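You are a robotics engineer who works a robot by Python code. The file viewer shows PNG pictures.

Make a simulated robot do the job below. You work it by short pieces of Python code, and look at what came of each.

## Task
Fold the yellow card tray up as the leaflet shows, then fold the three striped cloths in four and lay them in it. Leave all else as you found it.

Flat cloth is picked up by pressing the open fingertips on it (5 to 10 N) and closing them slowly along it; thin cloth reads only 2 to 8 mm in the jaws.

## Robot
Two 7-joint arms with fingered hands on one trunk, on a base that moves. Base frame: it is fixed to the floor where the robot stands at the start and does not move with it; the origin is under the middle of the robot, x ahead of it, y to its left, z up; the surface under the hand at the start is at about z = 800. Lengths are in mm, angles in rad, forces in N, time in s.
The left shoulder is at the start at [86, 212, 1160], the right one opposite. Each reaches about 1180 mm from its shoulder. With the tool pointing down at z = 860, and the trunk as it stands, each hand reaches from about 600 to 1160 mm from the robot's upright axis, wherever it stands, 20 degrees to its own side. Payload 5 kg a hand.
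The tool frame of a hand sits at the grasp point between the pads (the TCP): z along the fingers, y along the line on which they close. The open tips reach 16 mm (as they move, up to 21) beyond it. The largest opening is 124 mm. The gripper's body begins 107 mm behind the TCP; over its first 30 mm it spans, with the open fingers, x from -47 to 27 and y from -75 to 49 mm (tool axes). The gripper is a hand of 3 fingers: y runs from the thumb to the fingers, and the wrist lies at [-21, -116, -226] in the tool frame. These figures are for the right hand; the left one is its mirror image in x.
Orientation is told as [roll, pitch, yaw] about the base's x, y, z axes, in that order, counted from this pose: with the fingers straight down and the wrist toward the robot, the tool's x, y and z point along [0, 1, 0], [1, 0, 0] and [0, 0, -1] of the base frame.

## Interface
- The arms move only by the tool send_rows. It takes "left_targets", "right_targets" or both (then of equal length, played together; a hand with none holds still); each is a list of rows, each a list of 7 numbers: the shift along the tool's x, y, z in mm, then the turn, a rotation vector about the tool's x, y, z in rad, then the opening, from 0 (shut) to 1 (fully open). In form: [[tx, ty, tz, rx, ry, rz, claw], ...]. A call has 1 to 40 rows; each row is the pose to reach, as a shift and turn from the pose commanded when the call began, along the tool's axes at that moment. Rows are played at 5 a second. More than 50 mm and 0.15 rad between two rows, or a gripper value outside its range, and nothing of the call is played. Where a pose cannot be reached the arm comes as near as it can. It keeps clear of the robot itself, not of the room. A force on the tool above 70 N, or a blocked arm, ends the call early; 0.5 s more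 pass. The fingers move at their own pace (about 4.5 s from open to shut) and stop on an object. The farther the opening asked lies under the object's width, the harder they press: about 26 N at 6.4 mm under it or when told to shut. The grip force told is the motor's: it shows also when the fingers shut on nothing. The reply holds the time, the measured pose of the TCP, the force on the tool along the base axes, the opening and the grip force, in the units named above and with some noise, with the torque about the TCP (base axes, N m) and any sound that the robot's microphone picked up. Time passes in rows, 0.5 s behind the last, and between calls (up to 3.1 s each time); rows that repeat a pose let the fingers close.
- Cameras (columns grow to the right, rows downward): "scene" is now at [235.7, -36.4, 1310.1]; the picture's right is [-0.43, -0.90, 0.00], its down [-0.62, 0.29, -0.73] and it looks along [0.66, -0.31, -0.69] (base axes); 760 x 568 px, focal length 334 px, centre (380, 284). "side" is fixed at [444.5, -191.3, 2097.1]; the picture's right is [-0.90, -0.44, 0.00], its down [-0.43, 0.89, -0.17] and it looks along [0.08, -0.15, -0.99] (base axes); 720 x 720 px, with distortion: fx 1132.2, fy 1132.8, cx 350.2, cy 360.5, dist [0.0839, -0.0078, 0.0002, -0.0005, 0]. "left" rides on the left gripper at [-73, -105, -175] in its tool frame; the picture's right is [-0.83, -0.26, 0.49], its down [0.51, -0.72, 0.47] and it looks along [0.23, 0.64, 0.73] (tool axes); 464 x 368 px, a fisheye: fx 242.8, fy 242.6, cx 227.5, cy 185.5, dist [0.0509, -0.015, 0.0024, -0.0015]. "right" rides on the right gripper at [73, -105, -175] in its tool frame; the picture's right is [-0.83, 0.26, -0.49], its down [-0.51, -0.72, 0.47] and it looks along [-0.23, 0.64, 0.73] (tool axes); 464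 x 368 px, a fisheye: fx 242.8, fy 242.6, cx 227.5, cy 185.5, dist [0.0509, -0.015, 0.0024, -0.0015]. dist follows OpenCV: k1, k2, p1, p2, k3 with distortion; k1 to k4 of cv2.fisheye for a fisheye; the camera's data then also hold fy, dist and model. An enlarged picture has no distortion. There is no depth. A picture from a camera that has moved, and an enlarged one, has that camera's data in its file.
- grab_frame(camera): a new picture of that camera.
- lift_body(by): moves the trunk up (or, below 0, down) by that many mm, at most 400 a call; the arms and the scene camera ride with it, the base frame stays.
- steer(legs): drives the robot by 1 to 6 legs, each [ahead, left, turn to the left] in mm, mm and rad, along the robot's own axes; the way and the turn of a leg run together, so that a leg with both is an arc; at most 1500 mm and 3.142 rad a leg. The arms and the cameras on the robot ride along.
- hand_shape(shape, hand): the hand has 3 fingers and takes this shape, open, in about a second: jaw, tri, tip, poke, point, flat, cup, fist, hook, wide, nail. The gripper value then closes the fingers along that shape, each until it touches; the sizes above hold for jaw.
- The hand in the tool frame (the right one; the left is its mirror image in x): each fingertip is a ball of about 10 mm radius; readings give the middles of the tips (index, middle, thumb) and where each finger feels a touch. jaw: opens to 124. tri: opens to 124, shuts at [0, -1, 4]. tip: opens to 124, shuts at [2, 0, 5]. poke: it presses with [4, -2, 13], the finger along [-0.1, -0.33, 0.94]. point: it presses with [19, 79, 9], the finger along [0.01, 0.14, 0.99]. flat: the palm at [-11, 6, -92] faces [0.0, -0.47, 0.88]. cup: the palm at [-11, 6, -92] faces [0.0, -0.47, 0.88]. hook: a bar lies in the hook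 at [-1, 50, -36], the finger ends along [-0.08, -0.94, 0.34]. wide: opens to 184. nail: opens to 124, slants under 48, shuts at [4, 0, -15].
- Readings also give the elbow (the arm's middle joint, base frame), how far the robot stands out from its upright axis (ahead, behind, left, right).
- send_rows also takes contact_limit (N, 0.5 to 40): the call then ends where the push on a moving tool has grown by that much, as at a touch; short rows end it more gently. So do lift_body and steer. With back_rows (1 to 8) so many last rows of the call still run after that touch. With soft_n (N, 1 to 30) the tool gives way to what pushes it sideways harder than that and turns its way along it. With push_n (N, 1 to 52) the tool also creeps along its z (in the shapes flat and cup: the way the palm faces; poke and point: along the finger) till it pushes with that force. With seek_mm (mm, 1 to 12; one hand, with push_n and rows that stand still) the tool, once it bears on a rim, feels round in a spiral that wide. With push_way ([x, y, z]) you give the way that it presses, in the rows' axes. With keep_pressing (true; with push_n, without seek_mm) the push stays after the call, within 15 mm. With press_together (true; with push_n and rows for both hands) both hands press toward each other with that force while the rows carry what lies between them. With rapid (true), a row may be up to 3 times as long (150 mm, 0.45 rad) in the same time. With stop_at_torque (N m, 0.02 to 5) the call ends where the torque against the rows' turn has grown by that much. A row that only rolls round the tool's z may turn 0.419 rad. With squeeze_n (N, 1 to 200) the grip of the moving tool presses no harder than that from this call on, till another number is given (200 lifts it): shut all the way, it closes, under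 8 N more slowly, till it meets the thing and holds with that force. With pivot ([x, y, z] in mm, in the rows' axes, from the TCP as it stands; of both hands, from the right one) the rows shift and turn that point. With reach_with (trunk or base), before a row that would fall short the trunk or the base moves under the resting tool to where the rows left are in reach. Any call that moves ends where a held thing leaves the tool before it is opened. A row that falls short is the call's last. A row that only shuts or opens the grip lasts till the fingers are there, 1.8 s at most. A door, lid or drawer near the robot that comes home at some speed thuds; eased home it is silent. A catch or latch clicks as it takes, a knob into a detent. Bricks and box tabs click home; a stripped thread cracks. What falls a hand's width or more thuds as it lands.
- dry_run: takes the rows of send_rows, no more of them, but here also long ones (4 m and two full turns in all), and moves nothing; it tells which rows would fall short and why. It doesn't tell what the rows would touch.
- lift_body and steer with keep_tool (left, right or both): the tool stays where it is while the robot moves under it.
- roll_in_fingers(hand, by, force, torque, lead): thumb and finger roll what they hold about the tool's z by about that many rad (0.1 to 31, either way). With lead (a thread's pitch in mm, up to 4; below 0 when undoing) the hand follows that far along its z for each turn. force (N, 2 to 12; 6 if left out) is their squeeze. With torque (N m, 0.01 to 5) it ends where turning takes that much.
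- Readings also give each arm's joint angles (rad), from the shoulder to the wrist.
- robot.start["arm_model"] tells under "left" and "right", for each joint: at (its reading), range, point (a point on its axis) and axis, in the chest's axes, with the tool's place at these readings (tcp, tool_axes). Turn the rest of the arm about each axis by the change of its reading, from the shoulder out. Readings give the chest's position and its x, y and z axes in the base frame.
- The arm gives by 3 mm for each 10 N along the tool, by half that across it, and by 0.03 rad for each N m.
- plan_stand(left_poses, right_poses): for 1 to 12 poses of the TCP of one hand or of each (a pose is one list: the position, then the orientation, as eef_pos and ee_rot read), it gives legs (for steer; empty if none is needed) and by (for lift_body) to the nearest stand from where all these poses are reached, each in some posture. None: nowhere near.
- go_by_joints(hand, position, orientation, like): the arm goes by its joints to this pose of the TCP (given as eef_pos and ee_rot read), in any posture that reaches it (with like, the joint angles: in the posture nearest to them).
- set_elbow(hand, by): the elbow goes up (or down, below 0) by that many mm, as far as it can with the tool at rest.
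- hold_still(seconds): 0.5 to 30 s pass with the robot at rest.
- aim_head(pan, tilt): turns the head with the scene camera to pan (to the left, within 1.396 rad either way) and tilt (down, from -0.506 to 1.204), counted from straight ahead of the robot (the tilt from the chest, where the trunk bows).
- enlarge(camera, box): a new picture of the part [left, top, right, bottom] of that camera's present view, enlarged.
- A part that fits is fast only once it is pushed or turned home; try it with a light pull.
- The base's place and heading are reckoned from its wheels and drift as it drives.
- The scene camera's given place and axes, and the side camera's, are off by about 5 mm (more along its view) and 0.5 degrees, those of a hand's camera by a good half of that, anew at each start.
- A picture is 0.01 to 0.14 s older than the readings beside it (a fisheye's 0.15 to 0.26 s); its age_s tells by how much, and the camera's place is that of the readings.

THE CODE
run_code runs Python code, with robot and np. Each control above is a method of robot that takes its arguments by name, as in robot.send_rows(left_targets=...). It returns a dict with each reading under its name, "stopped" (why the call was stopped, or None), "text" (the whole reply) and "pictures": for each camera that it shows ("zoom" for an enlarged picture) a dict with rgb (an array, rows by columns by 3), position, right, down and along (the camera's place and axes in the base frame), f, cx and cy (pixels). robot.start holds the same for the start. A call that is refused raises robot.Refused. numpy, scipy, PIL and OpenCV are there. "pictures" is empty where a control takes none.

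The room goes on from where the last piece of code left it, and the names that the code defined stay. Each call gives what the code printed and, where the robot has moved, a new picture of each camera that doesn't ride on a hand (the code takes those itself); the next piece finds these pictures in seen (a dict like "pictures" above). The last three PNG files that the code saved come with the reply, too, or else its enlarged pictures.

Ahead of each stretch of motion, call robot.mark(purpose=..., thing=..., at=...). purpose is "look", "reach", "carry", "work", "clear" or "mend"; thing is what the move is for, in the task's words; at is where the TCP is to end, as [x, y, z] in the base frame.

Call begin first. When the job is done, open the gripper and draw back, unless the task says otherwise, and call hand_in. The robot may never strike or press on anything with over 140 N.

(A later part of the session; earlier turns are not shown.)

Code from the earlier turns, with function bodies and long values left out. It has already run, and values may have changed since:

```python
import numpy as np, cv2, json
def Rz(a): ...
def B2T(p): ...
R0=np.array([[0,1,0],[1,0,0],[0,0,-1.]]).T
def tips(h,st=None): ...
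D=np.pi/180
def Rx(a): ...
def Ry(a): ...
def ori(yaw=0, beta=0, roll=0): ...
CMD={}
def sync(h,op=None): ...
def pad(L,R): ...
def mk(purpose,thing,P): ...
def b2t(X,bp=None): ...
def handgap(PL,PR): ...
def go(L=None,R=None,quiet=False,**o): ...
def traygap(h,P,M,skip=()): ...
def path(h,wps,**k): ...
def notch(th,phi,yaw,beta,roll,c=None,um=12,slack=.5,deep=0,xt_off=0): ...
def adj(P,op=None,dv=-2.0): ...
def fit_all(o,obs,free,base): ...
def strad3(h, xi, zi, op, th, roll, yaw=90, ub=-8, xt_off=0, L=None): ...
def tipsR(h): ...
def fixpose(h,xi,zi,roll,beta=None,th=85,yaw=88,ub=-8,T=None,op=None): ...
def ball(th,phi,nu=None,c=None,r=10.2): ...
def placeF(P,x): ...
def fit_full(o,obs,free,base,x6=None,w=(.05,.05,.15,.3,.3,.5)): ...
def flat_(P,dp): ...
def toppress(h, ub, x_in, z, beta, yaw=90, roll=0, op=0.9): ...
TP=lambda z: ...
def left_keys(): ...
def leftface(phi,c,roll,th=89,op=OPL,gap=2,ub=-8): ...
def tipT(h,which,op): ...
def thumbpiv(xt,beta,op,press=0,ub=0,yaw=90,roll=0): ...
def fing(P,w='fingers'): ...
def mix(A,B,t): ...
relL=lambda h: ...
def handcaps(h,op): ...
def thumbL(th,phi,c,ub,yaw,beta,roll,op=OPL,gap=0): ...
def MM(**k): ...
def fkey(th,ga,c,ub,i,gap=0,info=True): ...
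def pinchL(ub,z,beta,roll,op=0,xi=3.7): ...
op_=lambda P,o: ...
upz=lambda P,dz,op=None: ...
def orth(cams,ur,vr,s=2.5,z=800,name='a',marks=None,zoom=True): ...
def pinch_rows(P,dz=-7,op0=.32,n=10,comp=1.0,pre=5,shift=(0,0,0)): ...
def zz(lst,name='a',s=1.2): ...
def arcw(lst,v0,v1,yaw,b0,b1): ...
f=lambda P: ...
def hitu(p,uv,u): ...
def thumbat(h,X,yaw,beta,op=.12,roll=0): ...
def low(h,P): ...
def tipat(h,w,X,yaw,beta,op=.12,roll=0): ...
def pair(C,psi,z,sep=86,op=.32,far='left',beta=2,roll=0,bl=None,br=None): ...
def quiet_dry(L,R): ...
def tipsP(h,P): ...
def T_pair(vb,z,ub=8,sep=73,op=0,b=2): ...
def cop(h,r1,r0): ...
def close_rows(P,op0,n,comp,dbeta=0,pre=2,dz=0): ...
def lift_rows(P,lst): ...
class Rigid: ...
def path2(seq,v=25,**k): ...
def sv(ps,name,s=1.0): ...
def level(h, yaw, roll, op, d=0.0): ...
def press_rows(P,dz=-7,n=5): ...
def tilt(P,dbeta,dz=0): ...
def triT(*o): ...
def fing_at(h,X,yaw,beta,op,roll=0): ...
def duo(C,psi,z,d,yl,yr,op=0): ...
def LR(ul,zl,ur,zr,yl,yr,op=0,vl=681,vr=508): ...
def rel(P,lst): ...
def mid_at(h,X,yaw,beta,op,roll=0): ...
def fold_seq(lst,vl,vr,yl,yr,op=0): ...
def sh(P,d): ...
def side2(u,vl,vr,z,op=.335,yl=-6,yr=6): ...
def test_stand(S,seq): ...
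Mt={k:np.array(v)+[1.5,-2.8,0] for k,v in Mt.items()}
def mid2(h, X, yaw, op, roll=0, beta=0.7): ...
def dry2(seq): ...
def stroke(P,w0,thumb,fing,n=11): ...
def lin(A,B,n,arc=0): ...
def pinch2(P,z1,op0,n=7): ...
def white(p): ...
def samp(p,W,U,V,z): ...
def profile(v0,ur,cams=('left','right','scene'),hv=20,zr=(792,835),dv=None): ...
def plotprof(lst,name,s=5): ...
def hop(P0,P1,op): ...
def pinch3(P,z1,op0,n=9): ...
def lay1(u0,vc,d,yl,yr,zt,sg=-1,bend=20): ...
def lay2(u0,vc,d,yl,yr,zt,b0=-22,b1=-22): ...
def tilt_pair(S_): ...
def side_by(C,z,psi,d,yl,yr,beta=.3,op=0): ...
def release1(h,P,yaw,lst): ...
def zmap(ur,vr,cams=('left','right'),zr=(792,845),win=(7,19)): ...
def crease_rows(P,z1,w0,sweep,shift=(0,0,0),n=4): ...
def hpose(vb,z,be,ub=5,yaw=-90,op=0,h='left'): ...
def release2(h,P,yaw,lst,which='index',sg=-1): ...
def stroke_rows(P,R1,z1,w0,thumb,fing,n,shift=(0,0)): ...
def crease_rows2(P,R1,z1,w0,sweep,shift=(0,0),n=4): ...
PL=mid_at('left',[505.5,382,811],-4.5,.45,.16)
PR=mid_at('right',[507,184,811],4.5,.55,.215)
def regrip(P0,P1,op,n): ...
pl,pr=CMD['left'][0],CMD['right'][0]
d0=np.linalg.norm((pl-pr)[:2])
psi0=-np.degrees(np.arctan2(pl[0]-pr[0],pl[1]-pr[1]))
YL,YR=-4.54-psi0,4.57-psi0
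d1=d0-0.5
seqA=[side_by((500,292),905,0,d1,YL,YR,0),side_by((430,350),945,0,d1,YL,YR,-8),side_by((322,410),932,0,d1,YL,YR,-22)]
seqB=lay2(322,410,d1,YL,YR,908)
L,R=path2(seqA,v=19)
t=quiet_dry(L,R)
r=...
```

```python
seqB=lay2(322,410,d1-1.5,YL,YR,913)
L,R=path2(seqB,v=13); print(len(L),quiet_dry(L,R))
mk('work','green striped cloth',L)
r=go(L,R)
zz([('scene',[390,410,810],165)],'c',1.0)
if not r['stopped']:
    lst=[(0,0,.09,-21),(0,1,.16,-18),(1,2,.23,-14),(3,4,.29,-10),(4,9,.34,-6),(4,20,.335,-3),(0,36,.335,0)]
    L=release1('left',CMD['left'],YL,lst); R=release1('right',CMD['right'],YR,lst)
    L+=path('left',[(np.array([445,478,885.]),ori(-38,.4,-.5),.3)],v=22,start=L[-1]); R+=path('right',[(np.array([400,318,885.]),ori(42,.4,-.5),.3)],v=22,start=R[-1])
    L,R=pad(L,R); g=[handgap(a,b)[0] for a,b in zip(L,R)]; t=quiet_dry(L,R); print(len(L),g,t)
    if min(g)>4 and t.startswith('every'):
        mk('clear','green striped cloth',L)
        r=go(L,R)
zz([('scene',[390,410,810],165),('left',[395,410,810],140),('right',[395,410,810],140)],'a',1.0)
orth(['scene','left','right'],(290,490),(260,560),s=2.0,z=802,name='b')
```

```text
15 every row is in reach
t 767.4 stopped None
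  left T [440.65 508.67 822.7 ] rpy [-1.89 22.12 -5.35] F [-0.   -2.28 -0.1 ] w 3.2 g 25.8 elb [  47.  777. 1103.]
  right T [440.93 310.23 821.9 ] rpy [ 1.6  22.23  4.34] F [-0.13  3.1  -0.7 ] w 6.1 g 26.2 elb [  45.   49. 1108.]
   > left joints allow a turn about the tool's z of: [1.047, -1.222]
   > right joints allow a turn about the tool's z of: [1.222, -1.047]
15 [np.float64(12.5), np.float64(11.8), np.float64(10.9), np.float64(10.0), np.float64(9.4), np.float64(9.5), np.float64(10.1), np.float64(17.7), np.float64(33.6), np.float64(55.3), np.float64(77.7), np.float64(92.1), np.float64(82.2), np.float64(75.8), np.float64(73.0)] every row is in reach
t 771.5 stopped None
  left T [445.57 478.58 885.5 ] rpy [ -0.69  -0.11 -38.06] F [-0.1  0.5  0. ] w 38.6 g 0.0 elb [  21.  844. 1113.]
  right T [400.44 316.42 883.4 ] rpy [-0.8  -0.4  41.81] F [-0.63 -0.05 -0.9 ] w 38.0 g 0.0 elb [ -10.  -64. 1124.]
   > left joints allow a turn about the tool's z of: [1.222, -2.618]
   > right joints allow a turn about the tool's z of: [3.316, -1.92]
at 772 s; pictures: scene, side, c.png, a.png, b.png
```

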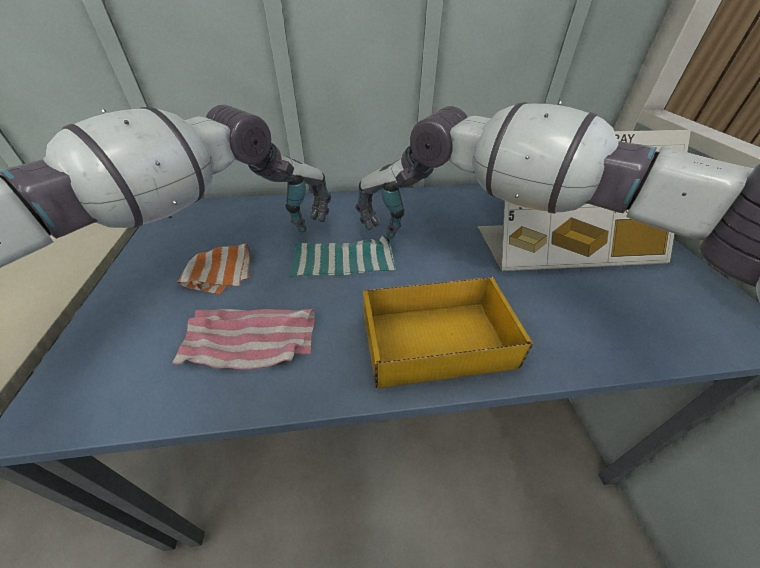

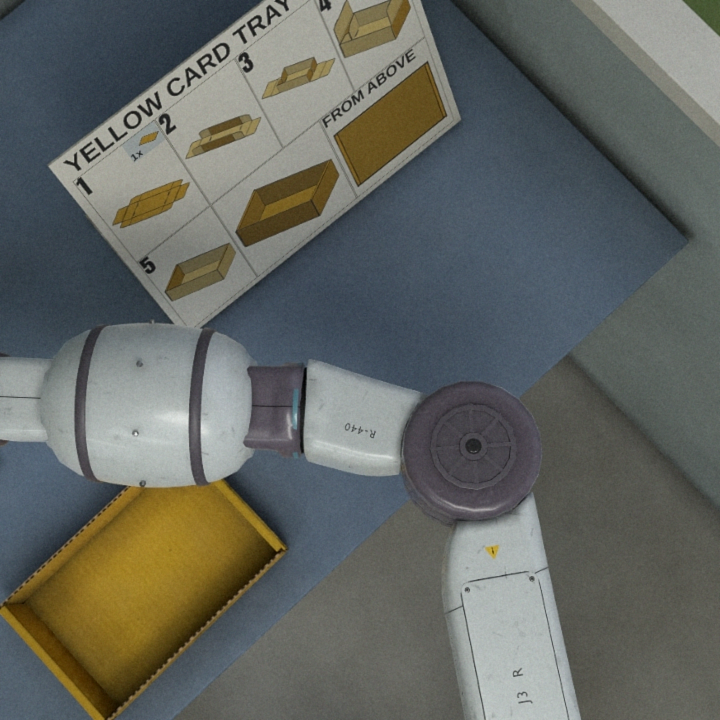

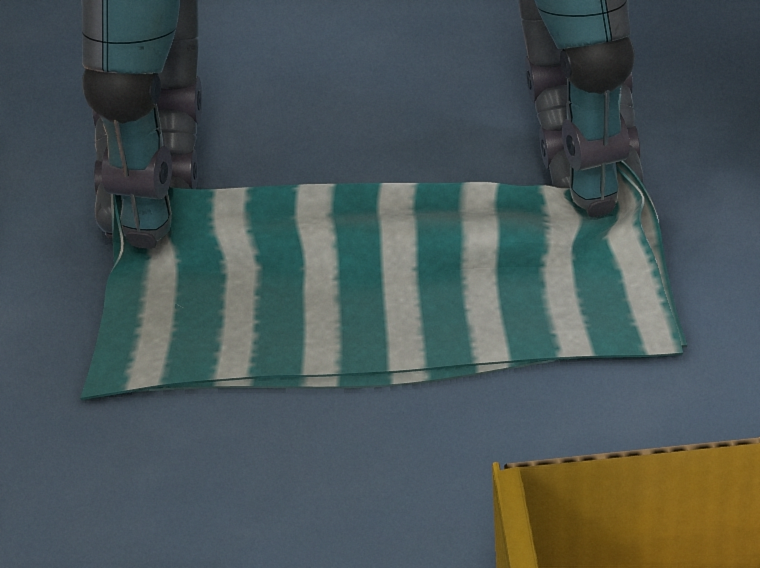

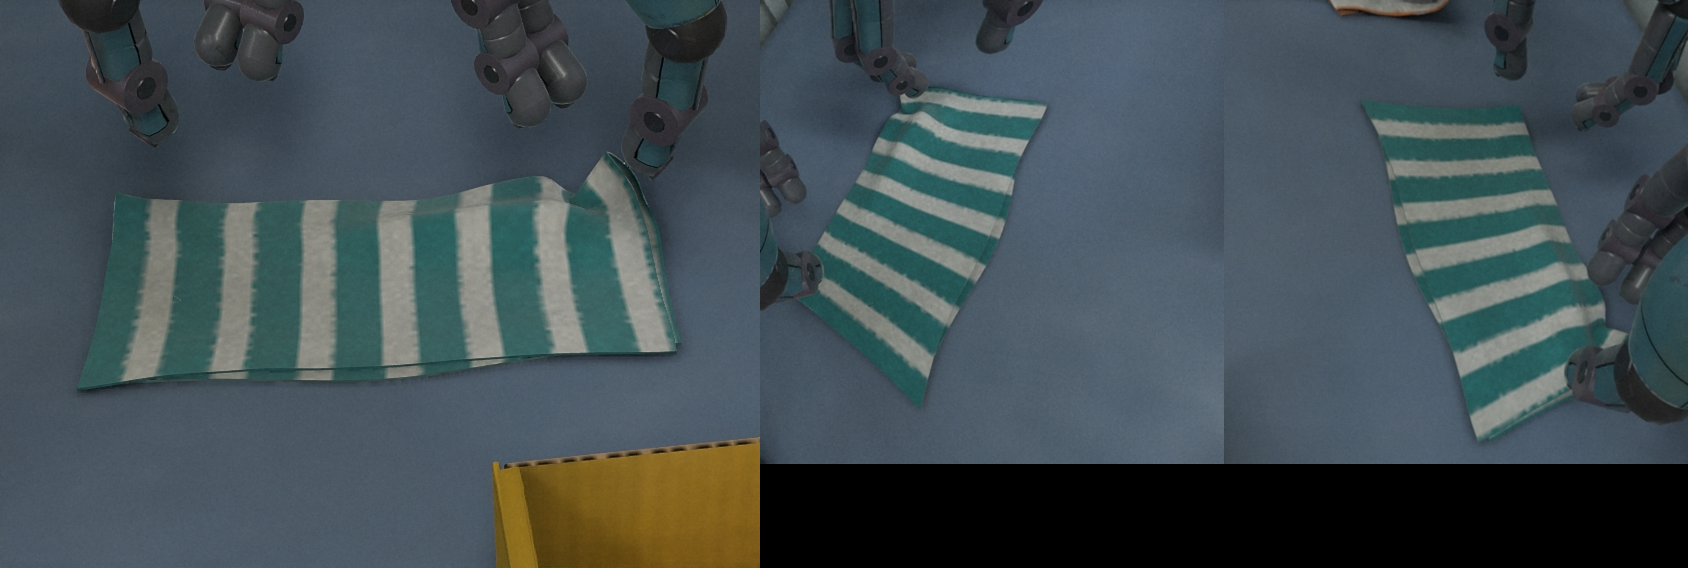

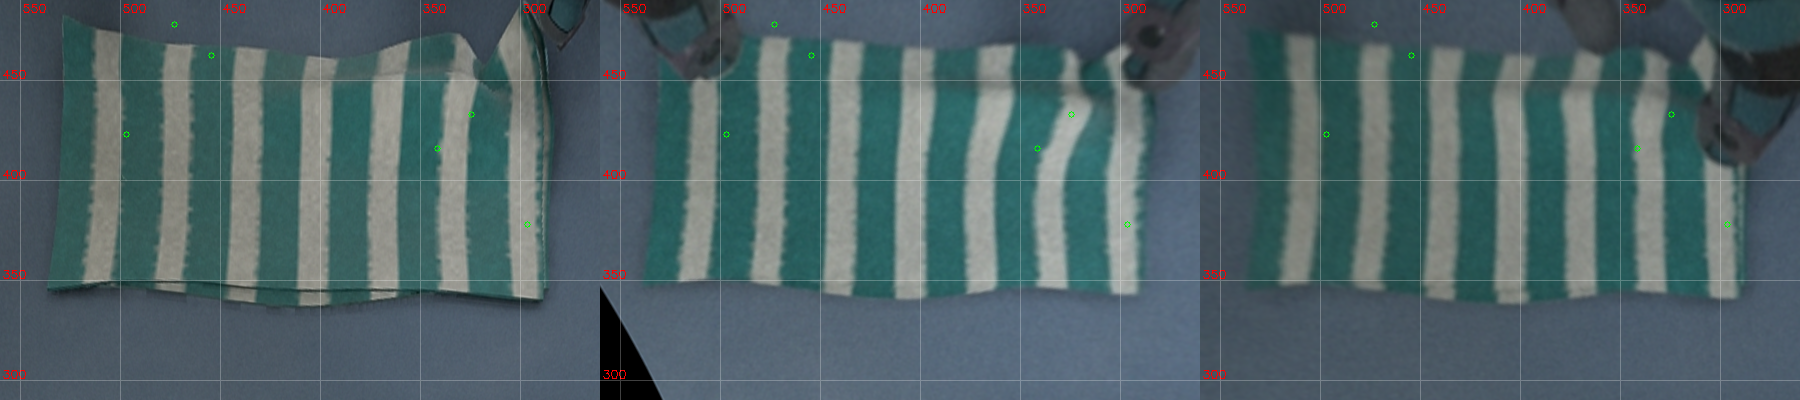

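```python
PL,PR=pair((407.5,411.5),-0.5,827,sep=73,op=.215,roll=1.8,beta=.6)
print(tipsP('left',PL),tipsP('right',PR),handgap(PL,PR))
seq=[((np.array([447,462,878.]),ori(-60,.6,-1),.27),(np.array([378,335,878.]),ori(60,.6,-1),.27)),
     ((np.array([444,432,860.]),ori(-84,.6,-1.8),.23),(np.array([367,385,860.]),ori(83,.6,-1.8),.23)),
     (PL,PR)]
L,R=path2(seq,v=20); g=[handgap(a,b)[0] for a,b in zip(L,R)]; t=quiet_dry(L,R); print(len(L),g,t)
if min(g)>6 and t.startswith('every'):
    mk('reach','green striped cloth',L)
    FREE=go(L,R); sync('left',.215); sync('right',.215)
    print(np.round(B2T(tips('left')),1),np.round(B2T(tips('right')),1))
    orth(['scene','left','right'],(290,490),(260,560),s=2.0,z=801,name='b')
```

```text
[array([431.9, 388.1, 822.6]), array([456.1, 387.7, 821.9]), array([441.1, 435.3, 823.1])] [array([359.7, 435.1, 822.1]), array([383.9, 435.1, 822.8]), array([367.9, 387.8, 823.1])] (np.float64(17.9), 'palm', 'palm')
12 [np.float64(69.0), np.float64(60.2), np.float64(48.9), np.float64(38.2), np.float64(29.0), np.float64(22.8), np.float64(23.3), np.float64(25.8), np.float64(19.4), np.float64(17.4), np.float64(20.1), np.float64(17.9)] every row is in reach
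t 774.5 stopped None
  left T [440.68 411.36 827.4 ] rpy [ -1.89  -0.52 -90.54] F [-0.04  0.09  0.1 ] w 27.0 g 0.0 elb [  61.  696. 1067.]
  right T [368.03 410.12 825.  ] rpy [-1.6  -0.52 89.54] F [-0.51 -0.33 -0.7 ] w 27.8 g 0.1 elb [  29.   24. 1066.]
   > left joints allow a turn about the tool's z of: [0.175, -1.571]
   > right joints allow a turn about the tool's z of: [1.92, -1.396]
[[432.4 387.7 823.1]
 [455.4 388.2 821.7]
 [441.7 435.9 823.3]] [[360.4 433.  820.6]
 [383.5 432.2 820.5]
 [367.9 385.6 821. ]]
at 774 s; pictures: scene, side, b.png
```

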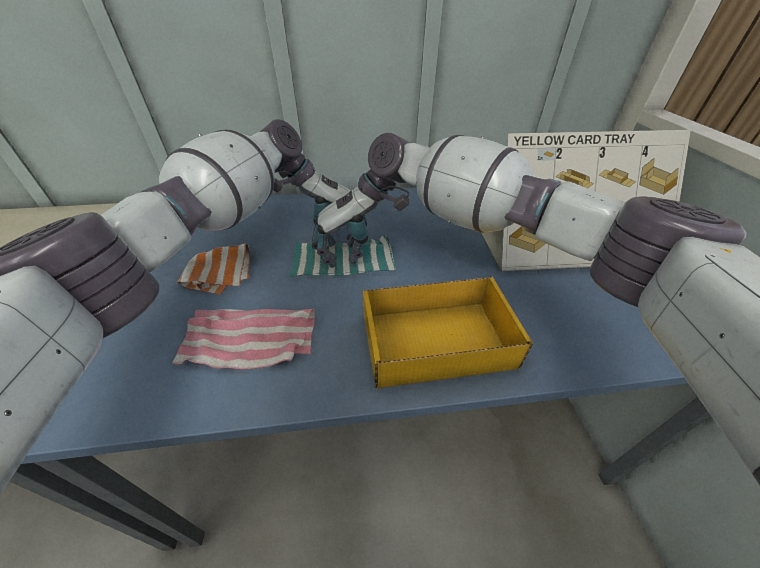

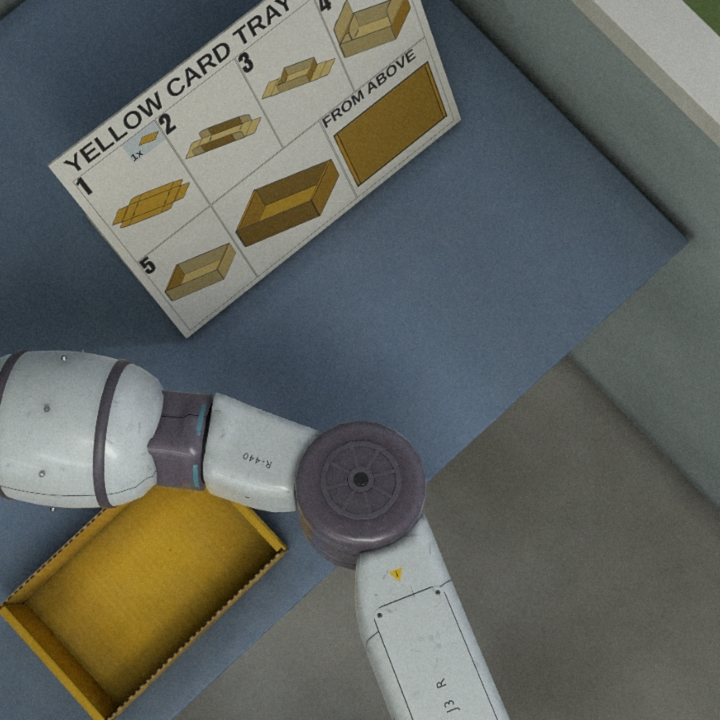

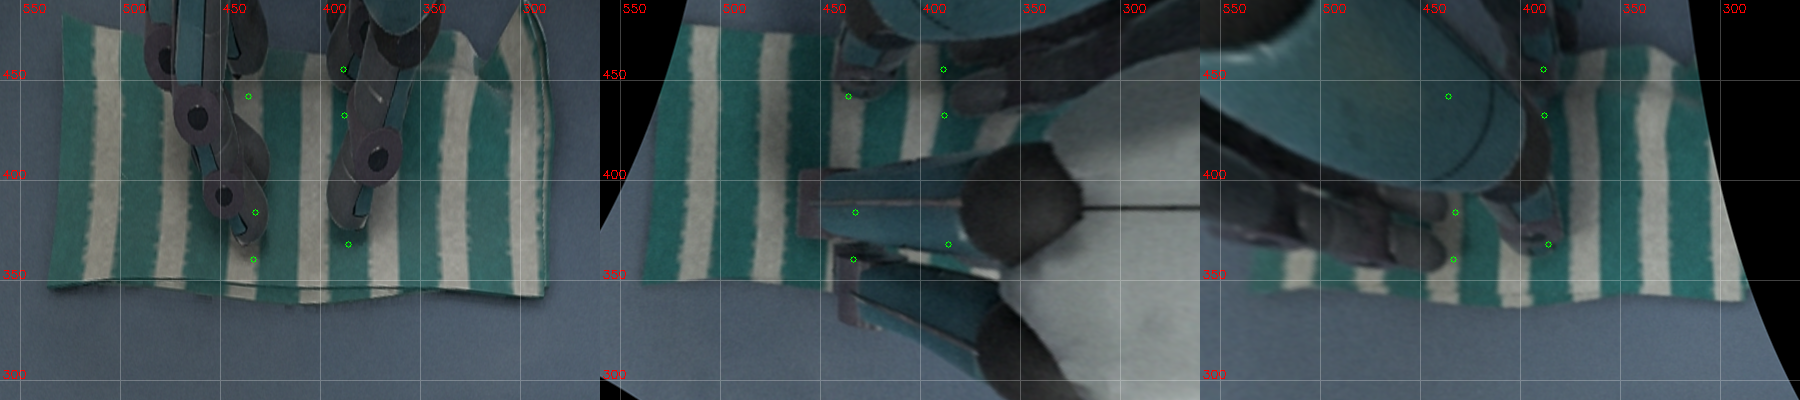

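```python
def crease_sym(P,z1,w0,sweep,shift=(0,0),n=2):
    A=(np.array([P[0][0]+shift[0],P[0][1]+shift[1],z1]),P[1],w0/124); S_=stroke(A,w0,-sweep/2,-sweep/2,n)
    return lin(P,A,3)+[A]+S_+[S_[-1],S_[-1],upz(S_[-1],14),upz(S_[-1],30)]
L=crease_sym(CMD['left'],815.5,27,7,(0,-1.5)); R=crease_sym(CMD['right'],815.5,27.5,7,(0,1)); oL,oR=L[-1][2],R[-1][2]
mk('work','green striped cloth',L)
r=go(L,R,push_n=7); sync('left',oL); sync('right',oR)
orth(['scene','left','right'],(290,490),(260,560),s=2.0,z=801,name='b')
zz([('scene',[400,410,808],135),('scene',[370,410,808],55)],'a',1.15)
```

```text
t 777.9 stopped stopped in row 10 (left hand): the held thing left the tool; the commanded pose is now the measured one
  left T [441.4  409.93 825.  ] rpy [ -2.01  -0.52 -90.54] F [ 0.41  0.07 -0.3 ] w 18.6 g 0.0 elb [  61.  694. 1063.]
  right T [369.38 411.02 822.8 ] rpy [-1.6  -0.52 89.42] F [-0.67  0.04 -1.  ] w 20.6 g 0.1 elb [  29.   27. 1062.]
   > left joints allow a turn about the tool's z of: [0.175, -1.571]
   > right joints allow a turn about the tool's z of: [1.92, -1.396]
   > stopped in row 10 (left hand): the held thing left the tool; the commanded pose is now the measured one
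at 778 s; pictures: scene, side, b.png, a.png
```

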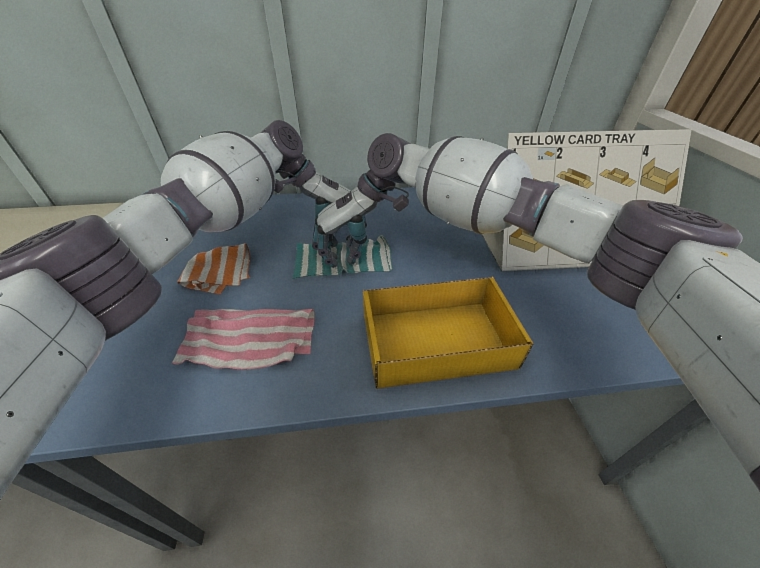

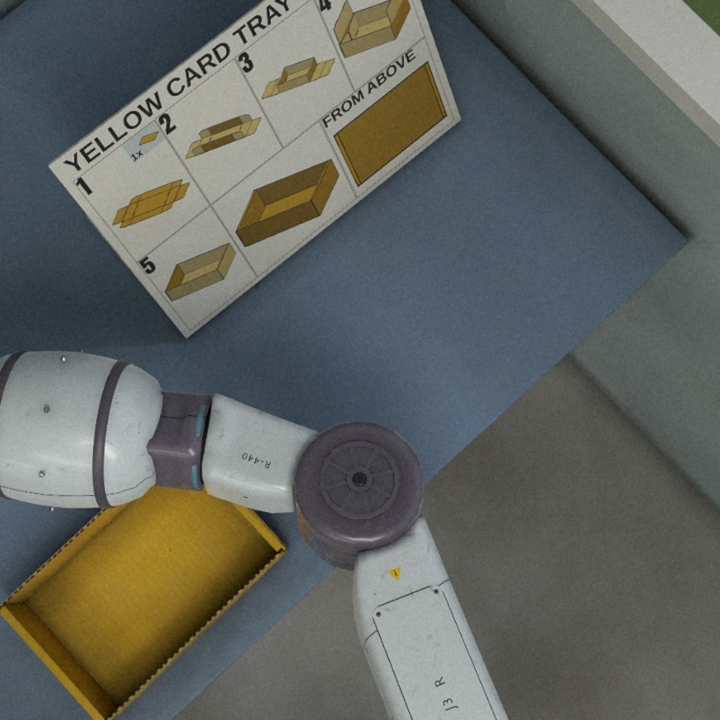

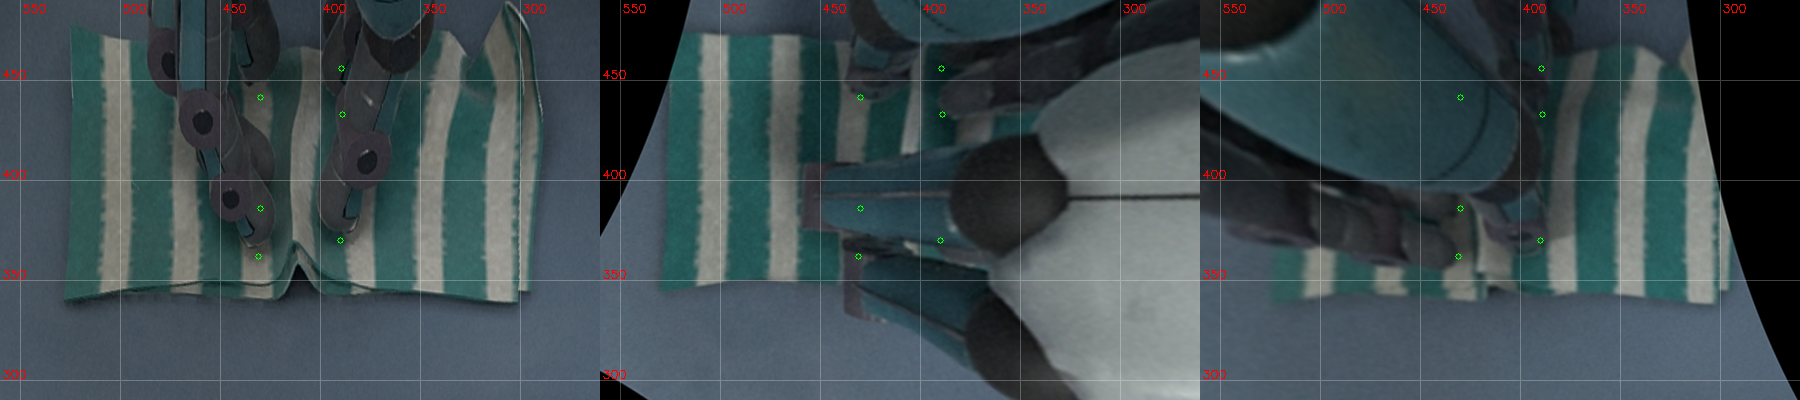

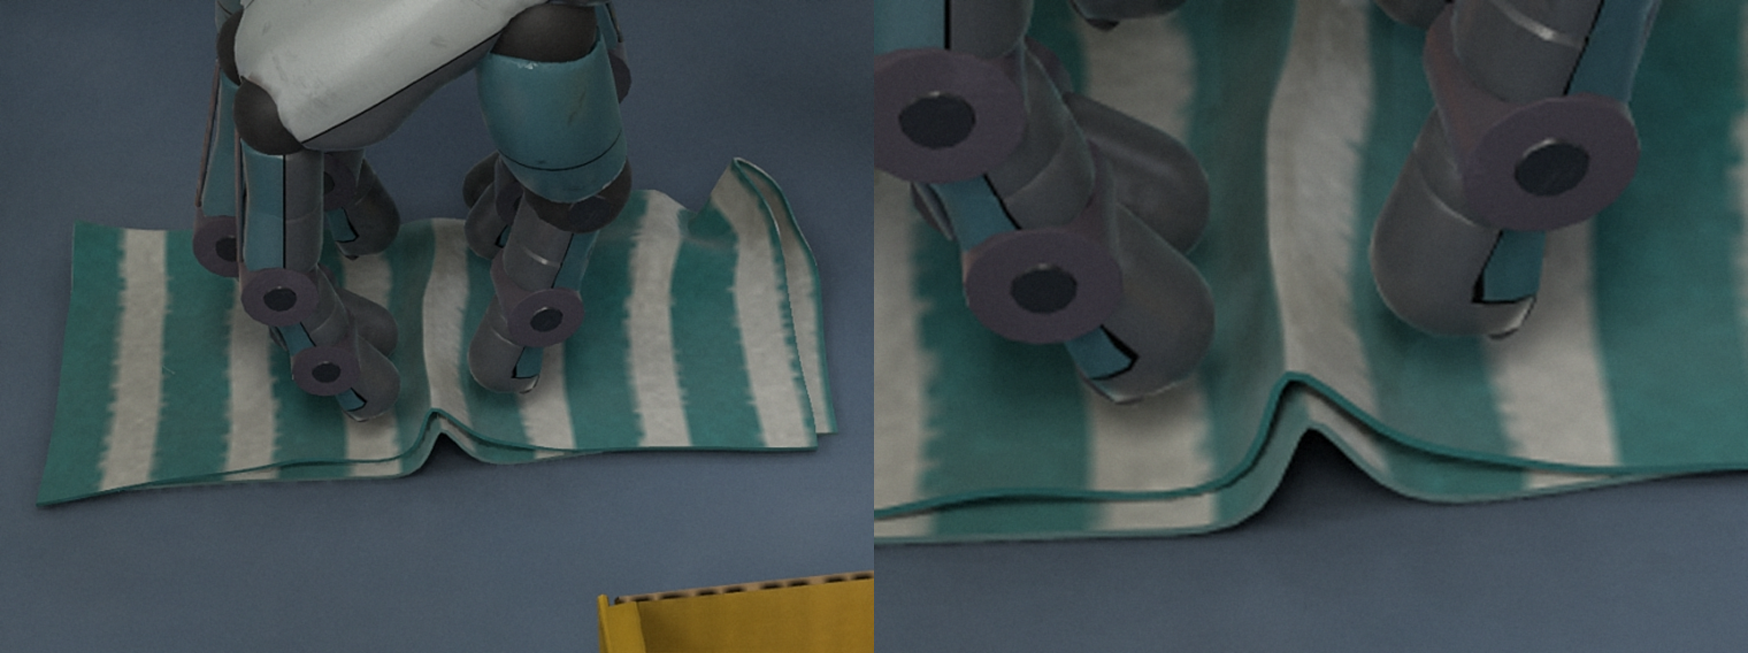

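```python
PL,PR=pair((407.5,411),-0.5,816,sep=72,op=.41,roll=1.8,beta=.6)
def regrip2(P0,P1,op,n,z1=815.3,k=4):
    top=(np.array([*P1[0][:2],P0[0][2]+1]),P1[1],op)
    return lin(P0,top,k)+[top]+pinch3(top,z1,op,n)
L=regrip2(CMD['left'],PL,.42,11); R=regrip2(CMD['right'],PR,.395,11)
print(tipsP('left',L[7]),tipsP('right',R[7]))
mk('reach','green striped cloth',L[:5])
r=go(L[:5],R[:5]); print(r['left_width'],r['right_width'])
mk('work','green striped cloth',L)
r=go(L[5:],R[5:],push_n=9); CMD['left']=op_(CMD['left'],0); CMD['right']=op_(CMD['right'],0); print(r['left_fingertips'],r['right_fingertips'])
orth(['scene','left','right'],(290,490),(260,560),s=2.0,z=801,name='b')
zz([('scene',[400,410,808],135),('scene',[370,410,815],55)],'a',1.15)
```

```text
[array([431.3, 375.1, 810.7]), array([455.5, 374.5, 809.9]), array([440.7, 447.3, 810.9])] [array([360.3, 445.6, 810.1]), array([384.5, 445.7, 810.9]), array([368.3, 376.3, 810.9])]
t 779.4 stopped None
  left T [439.33 410.46 826.9 ] rpy [ -1.89  -0.52 -90.54] F [-0.08  0.18 -0.3 ] w 49.9 g 0.2 elb [  60.  697. 1063.]
  right T [367.78 411.21 825.2 ] rpy [-1.6  -0.52 89.42] F [-0.72 -0.09 -1.2 ] w 48.1 g 0.0 elb [  29.   26. 1062.]
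   > left joints allow a turn about the tool's z of: [0.175, -1.571]
   > right joints allow a turn about the tool's z of: [1.92, -1.396]
49.9 48.1
t 784.9 stopped None
  left T [438.8  409.91 814.9 ] rpy [ -1.49  -0.8  -90.6 ] F [-1.78  0.87  9.5 ] w 10.4 g 25.8 elb [  59.  694. 1055.]
  right T [367.69 411.17 814.1 ] rpy [-2.01 -1.03 89.42] F [ 1.48 -1.43  9.7 ] w 9.0 g 26.2 elb [  27.   27. 1052.]
   > left_mean force: [-0.29, 0.15, 8.98]
   > right_mean force: [0.04, -0.45, 9.04]
   > left joints allow a turn about the tool's z of: [0.175, -1.571]
   > right joints allow a turn about the tool's z of: [1.92, -1.396]
[[-7.3, 13.6, 3.0], [15.1, 12.5, 3.1], [-2.4, -6.6, 1.0]] [[7.3, 13.4, 4.3], [-15.5, 12.7, 3.5], [0.5, -9.3, 1.0]]
at 785 s; pictures: scene, side, b.png, a.png
```

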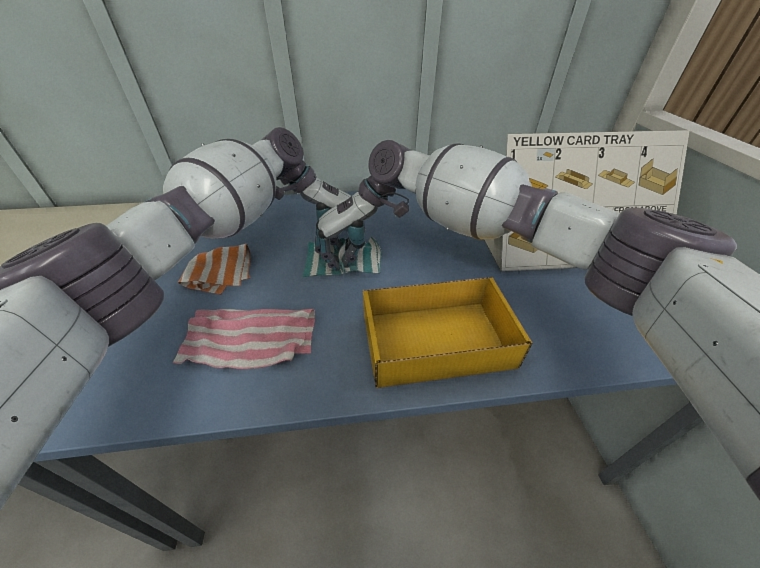

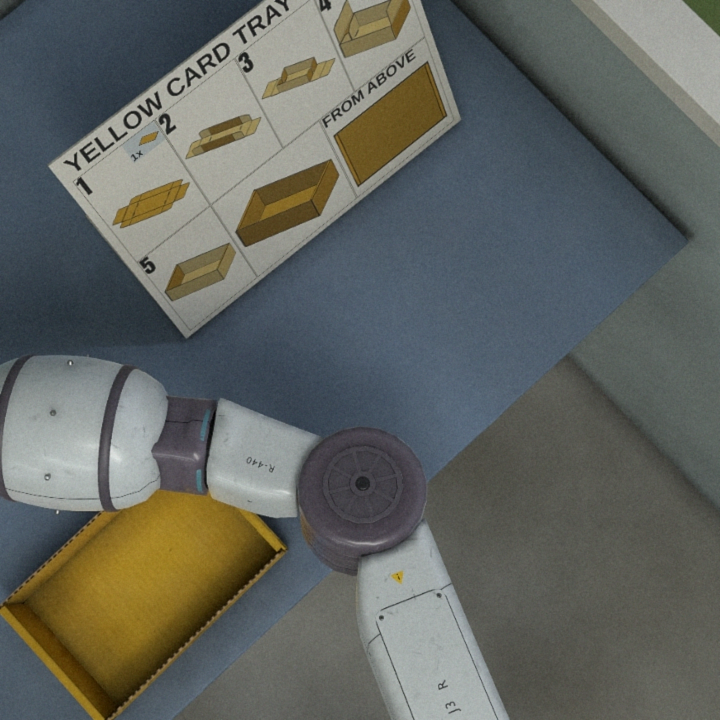

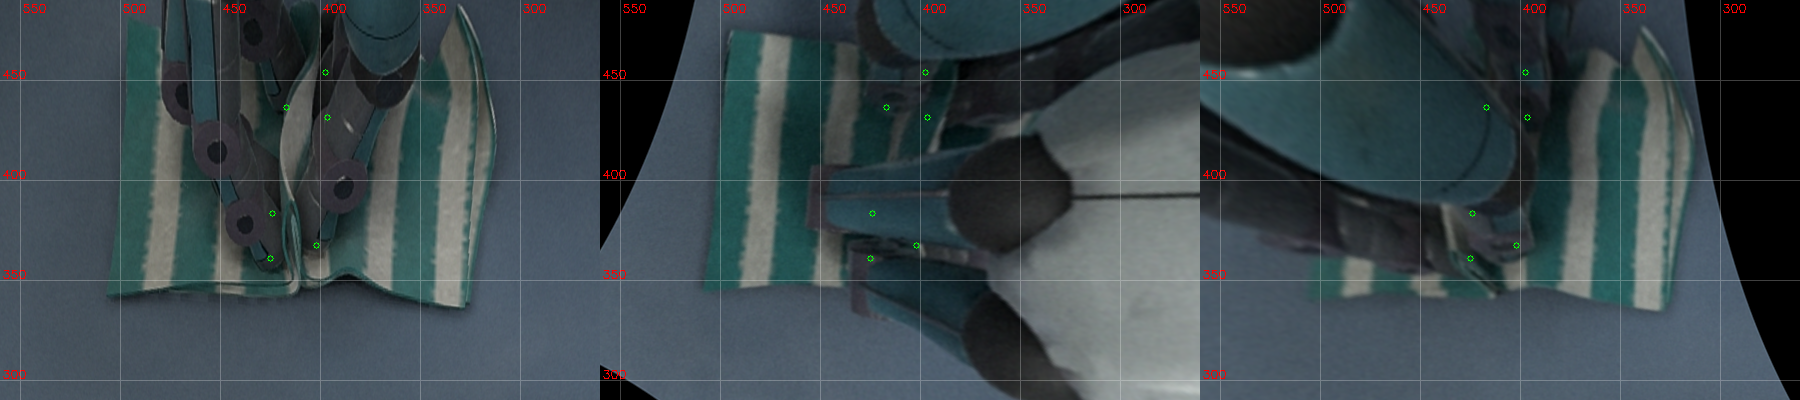

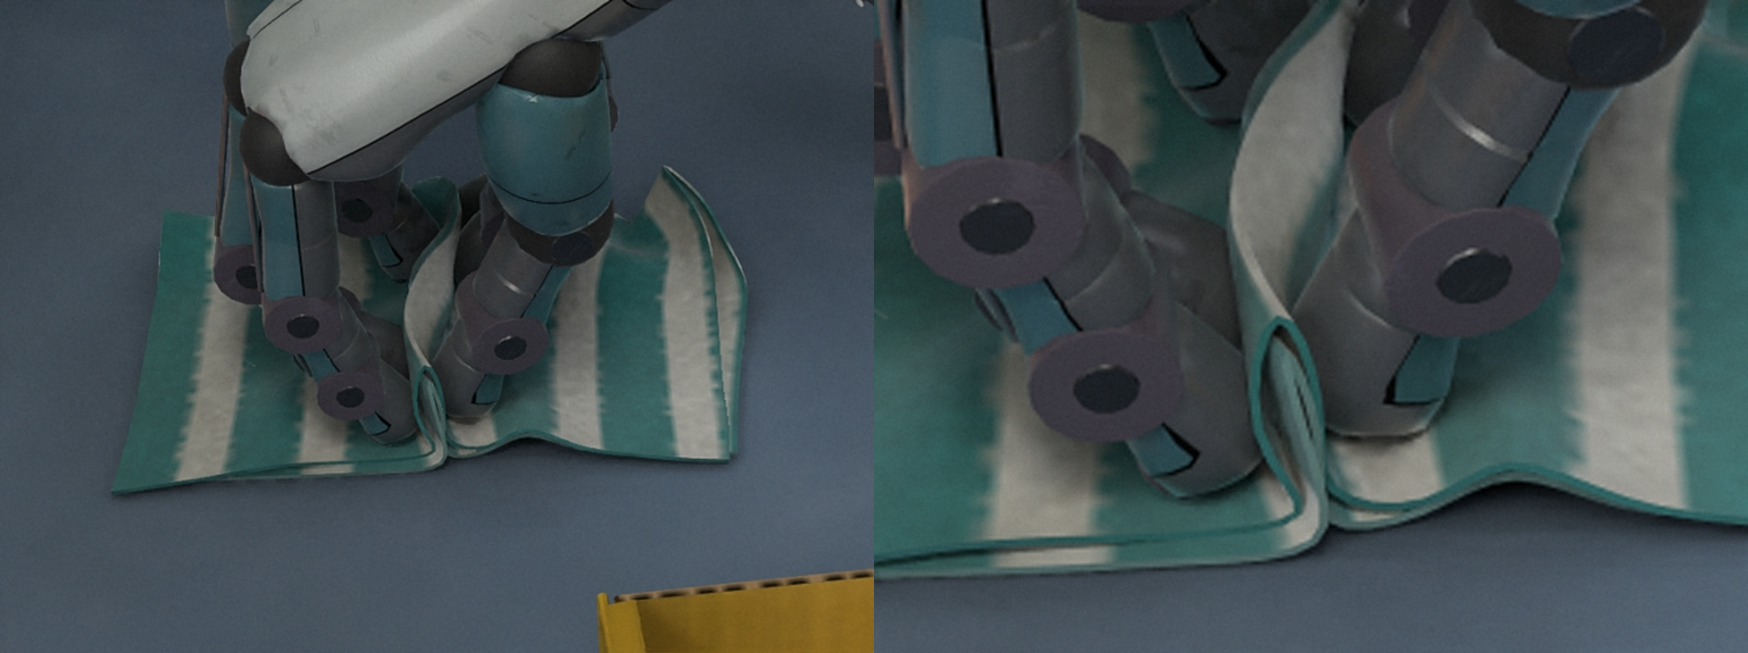

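```python
class Duo:
    def __init__(s,PL,PR):
        s.C=(PL[0]+PR[0])/2; d=PL[0]-PR[0]; s.psi=np.degrees(np.arctan2(d[1],d[0])); s.sep=np.linalg.norm(d[:2])
        Q=Rz(-s.psi*D); s.L=(np.array([s.sep/2,0,0]),Q@PL[1]); s.R=(np.array([-s.sep/2,0,0]),Q@PR[1])
    def at(s,C,psi,tau=0,op=0):   # tau>0: fingertips point to +v (they trail when moving to -v)
        Q=Rz(psi*D)@Rx(tau*D); C=np.array(C,float)
        return tuple((C+Q@p,Q@R_,op) for p,R_ in (s.L,s.R))
    def tray(s,vb,z,tau=0,ub=0,op=0):
        c=b2t([ub,vb,0]); return s.at([c[0],c[1],z],1.8,tau,op)
L=[upz(CMD['left'],z) for z in (6,14,24)]; R=[upz(CMD['right'],z) for z in (6,14,24)]
GD=Duo((CMD['left'][0],Rz(-90.6*D)@Ry(-.55*D)@Rx(-1.8*D)@R0,0),(CMD['right'][0],Rz(89.42*D)@Ry(-.55*D)@Rx(-1.7*D)@R0,0)); print(GD.C,GD.psi,GD.sep)
print(GD.at(GD.C,GD.psi,15)[0][1][:,2])
for tau in (0,10,15):
    for vb in (-20,-30,-40):
        P=GD.tray(vb,826,tau); print(tau,vb,traygap('left',P[0],Mt,skip=('floor',)),traygap('right',P[1],Mt,skip=('floor',)),handgap(*P)[0])
seq=[GD.at(GD.C+[0,0,70],GD.psi),GD.at([375,395,960],0),GD.at([290,365,1005],1)]
L2=path('left',[s[0] for s in seq],v=19,start=L[-1]); R2=path('right',[s[1] for s in seq],n=len(L2),start=R[-1])
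L+=L2; R+=R2; t=quiet_dry(L,R); print(len(L),len(R),t,min(handgap(a,b)[0] for a,b in zip(L,R)))
if t.startswith('every'):
    mk('carry','green striped cloth',L)
    r=go(L,R)
    zz([('scene',[290,365,945],120),('left',[290,365,945],110),('right',[290,365,945],110)],'a',1.15)
```

```text
[403.25 410.54 814.5 ] -1.019730575715851 71.12538224853346
[-0.03  0.25 -0.97]
0 -20 (12.4, 'middle0', 'far') (23.4, 'index0', 'near') 15.7
0 -30 (12.4, 'middle0', 'far') (22.3, 'thumb1', 'Rin') 15.7
0 -40 (11.8, 'middle0', 'Rin') (12.8, 'thumb1', 'Rtop') 15.7
10 -20 (12.0, 'middle0', 'far') (21.1, 'thumb1', 'Rtop') 15.7
10 -30 (12.0, 'middle0', 'far') (11.3, 'thumb1', 'Rin') 15.7
10 -40 (5.8, 'middle0', 'Rin') (1.3, 'thumb1', 'Rtop') 15.7
15 -20 (11.8, 'middle0', 'far') (15.3, 'thumb1', 'Rtop') 15.7
15 -30 (11.8, 'middle0', 'far') (5.7, 'thumb1', 'Rin') 15.7
15 -40 (3.5, 'middle0', 'Rin') (-4.1, 'thumb1', 'Rin') 15.7
17 17 every row is in reach 15.5
t 788.9 stopped None
  left T [326.52 365.75 998.7 ] rpy [ -1.83  -0.52 -88.37] F [-2.18  0.27  0.6 ] w 9.6 g 26.3 elb [  46.  788. 1120.]
  right T [255.93 365.28 999.  ] rpy [-1.72 -0.29 91.54] F [ 1.37 -0.4  -1.2 ] w 7.5 g 25.8 elb [ -17.  -74. 1135.]
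   > left joints allow a turn about the tool's z of: [1.396, -1.571]
   > right joints allow a turn about the tool's z of: [2.443, -1.396]
at 792 s; pictures: scene, side, a.png
```

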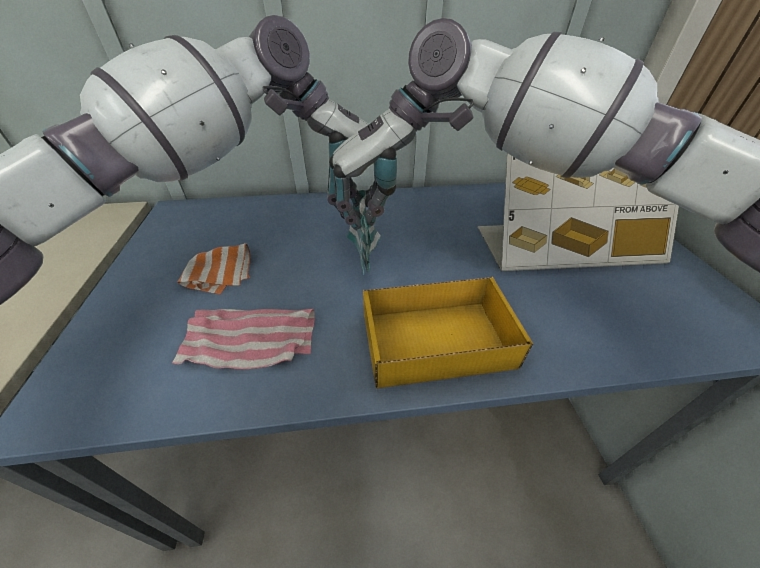

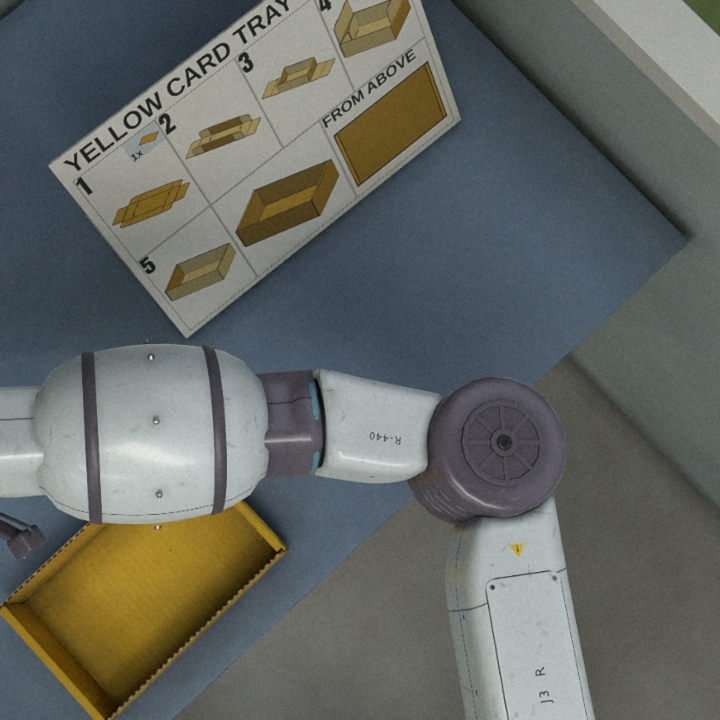

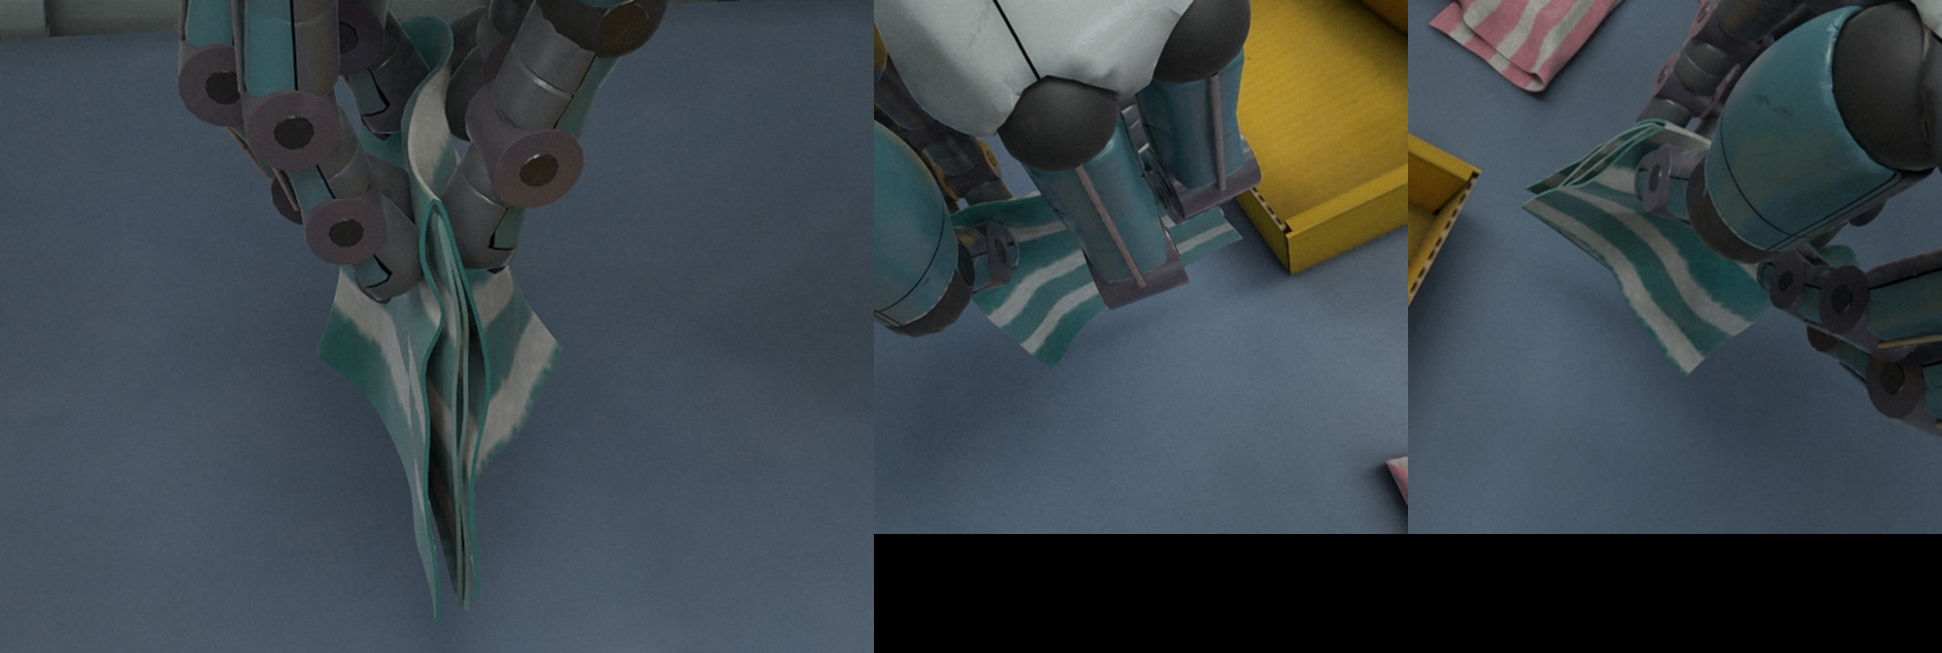

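```python
sync('left',0); sync('right',0)
GD=Duo(CMD['left'],CMD['right']); print(GD.C,GD.psi,GD.sep)
seq=[GD.tray(95,1002,5,70),GD.tray(66,990,12,5),GD.tray(62,935,20,-3),GD.tray(52,906,22,-3),GD.tray(20,872,19,-3),GD.tray(-12,843,14,-3),GD.tray(-31,827,10,-3)]
L,R=path2(seq[:3],v=20)
L2=path('left',[s[0] for s in seq[3:]],v=12,start=L[-1]); R2=path('right',[s[1] for s in seq[3:]],n=len(L2),start=R[-1]); L+=L2; R+=R2
g=[min(traygap('left',a,Mt,skip=('floor',))[0],traygap('right',b,Mt,skip=('floor',))[0]) for a,b in zip(L,R)]; t=quiet_dry(L,R); print(len(L),len(R),t,g)
if t.startswith('every') and min(g)>5:
    mk('carry','green striped cloth',L)
    r=go(L,R)
    zz([('scene',[129,243,815],140),('left',[129,260,812],110),('right',[129,240,812],110)],'a',1.15)
```

```text
[291.23 365.51 998.85] 0.3799045676095169 70.59249251868067
28 28 every row is in reach [116.0, 114.1, 113.6, 114.3, 115.1, 115.1, 112.9, 109.8, 106.6, 103.4, 94.9, 78.1, 61.1, 51.8, 47.4, 39.4, 30.9, 24.6, 20.5, 18.4, 17.8, 17.4, 16.0, 14.9, 14.9, 14.7, 13.8, 10.6]
t 801.7 stopped None
  left T [161.42 213.34 827.2 ] rpy [ -1.89   9.74 -87.05] F [-0.84  0.18  1.6 ] w 5.2 g 25.8 elb [  56.  715. 1060.]
  right T [ 91.14 210.61 827.8 ] rpy [-1.72 -9.91 92.92] F [ 0.59  0.14 -1.2 ] w 7.0 g 25.8 elb [-221. -229. 1071.]
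   > left joints allow a turn about the tool's z of: [2.618, -1.571]
   > right joints allow a turn about the tool's z of: [2.793, -1.396]
at 802 s; pictures: scene, side, a.png
```

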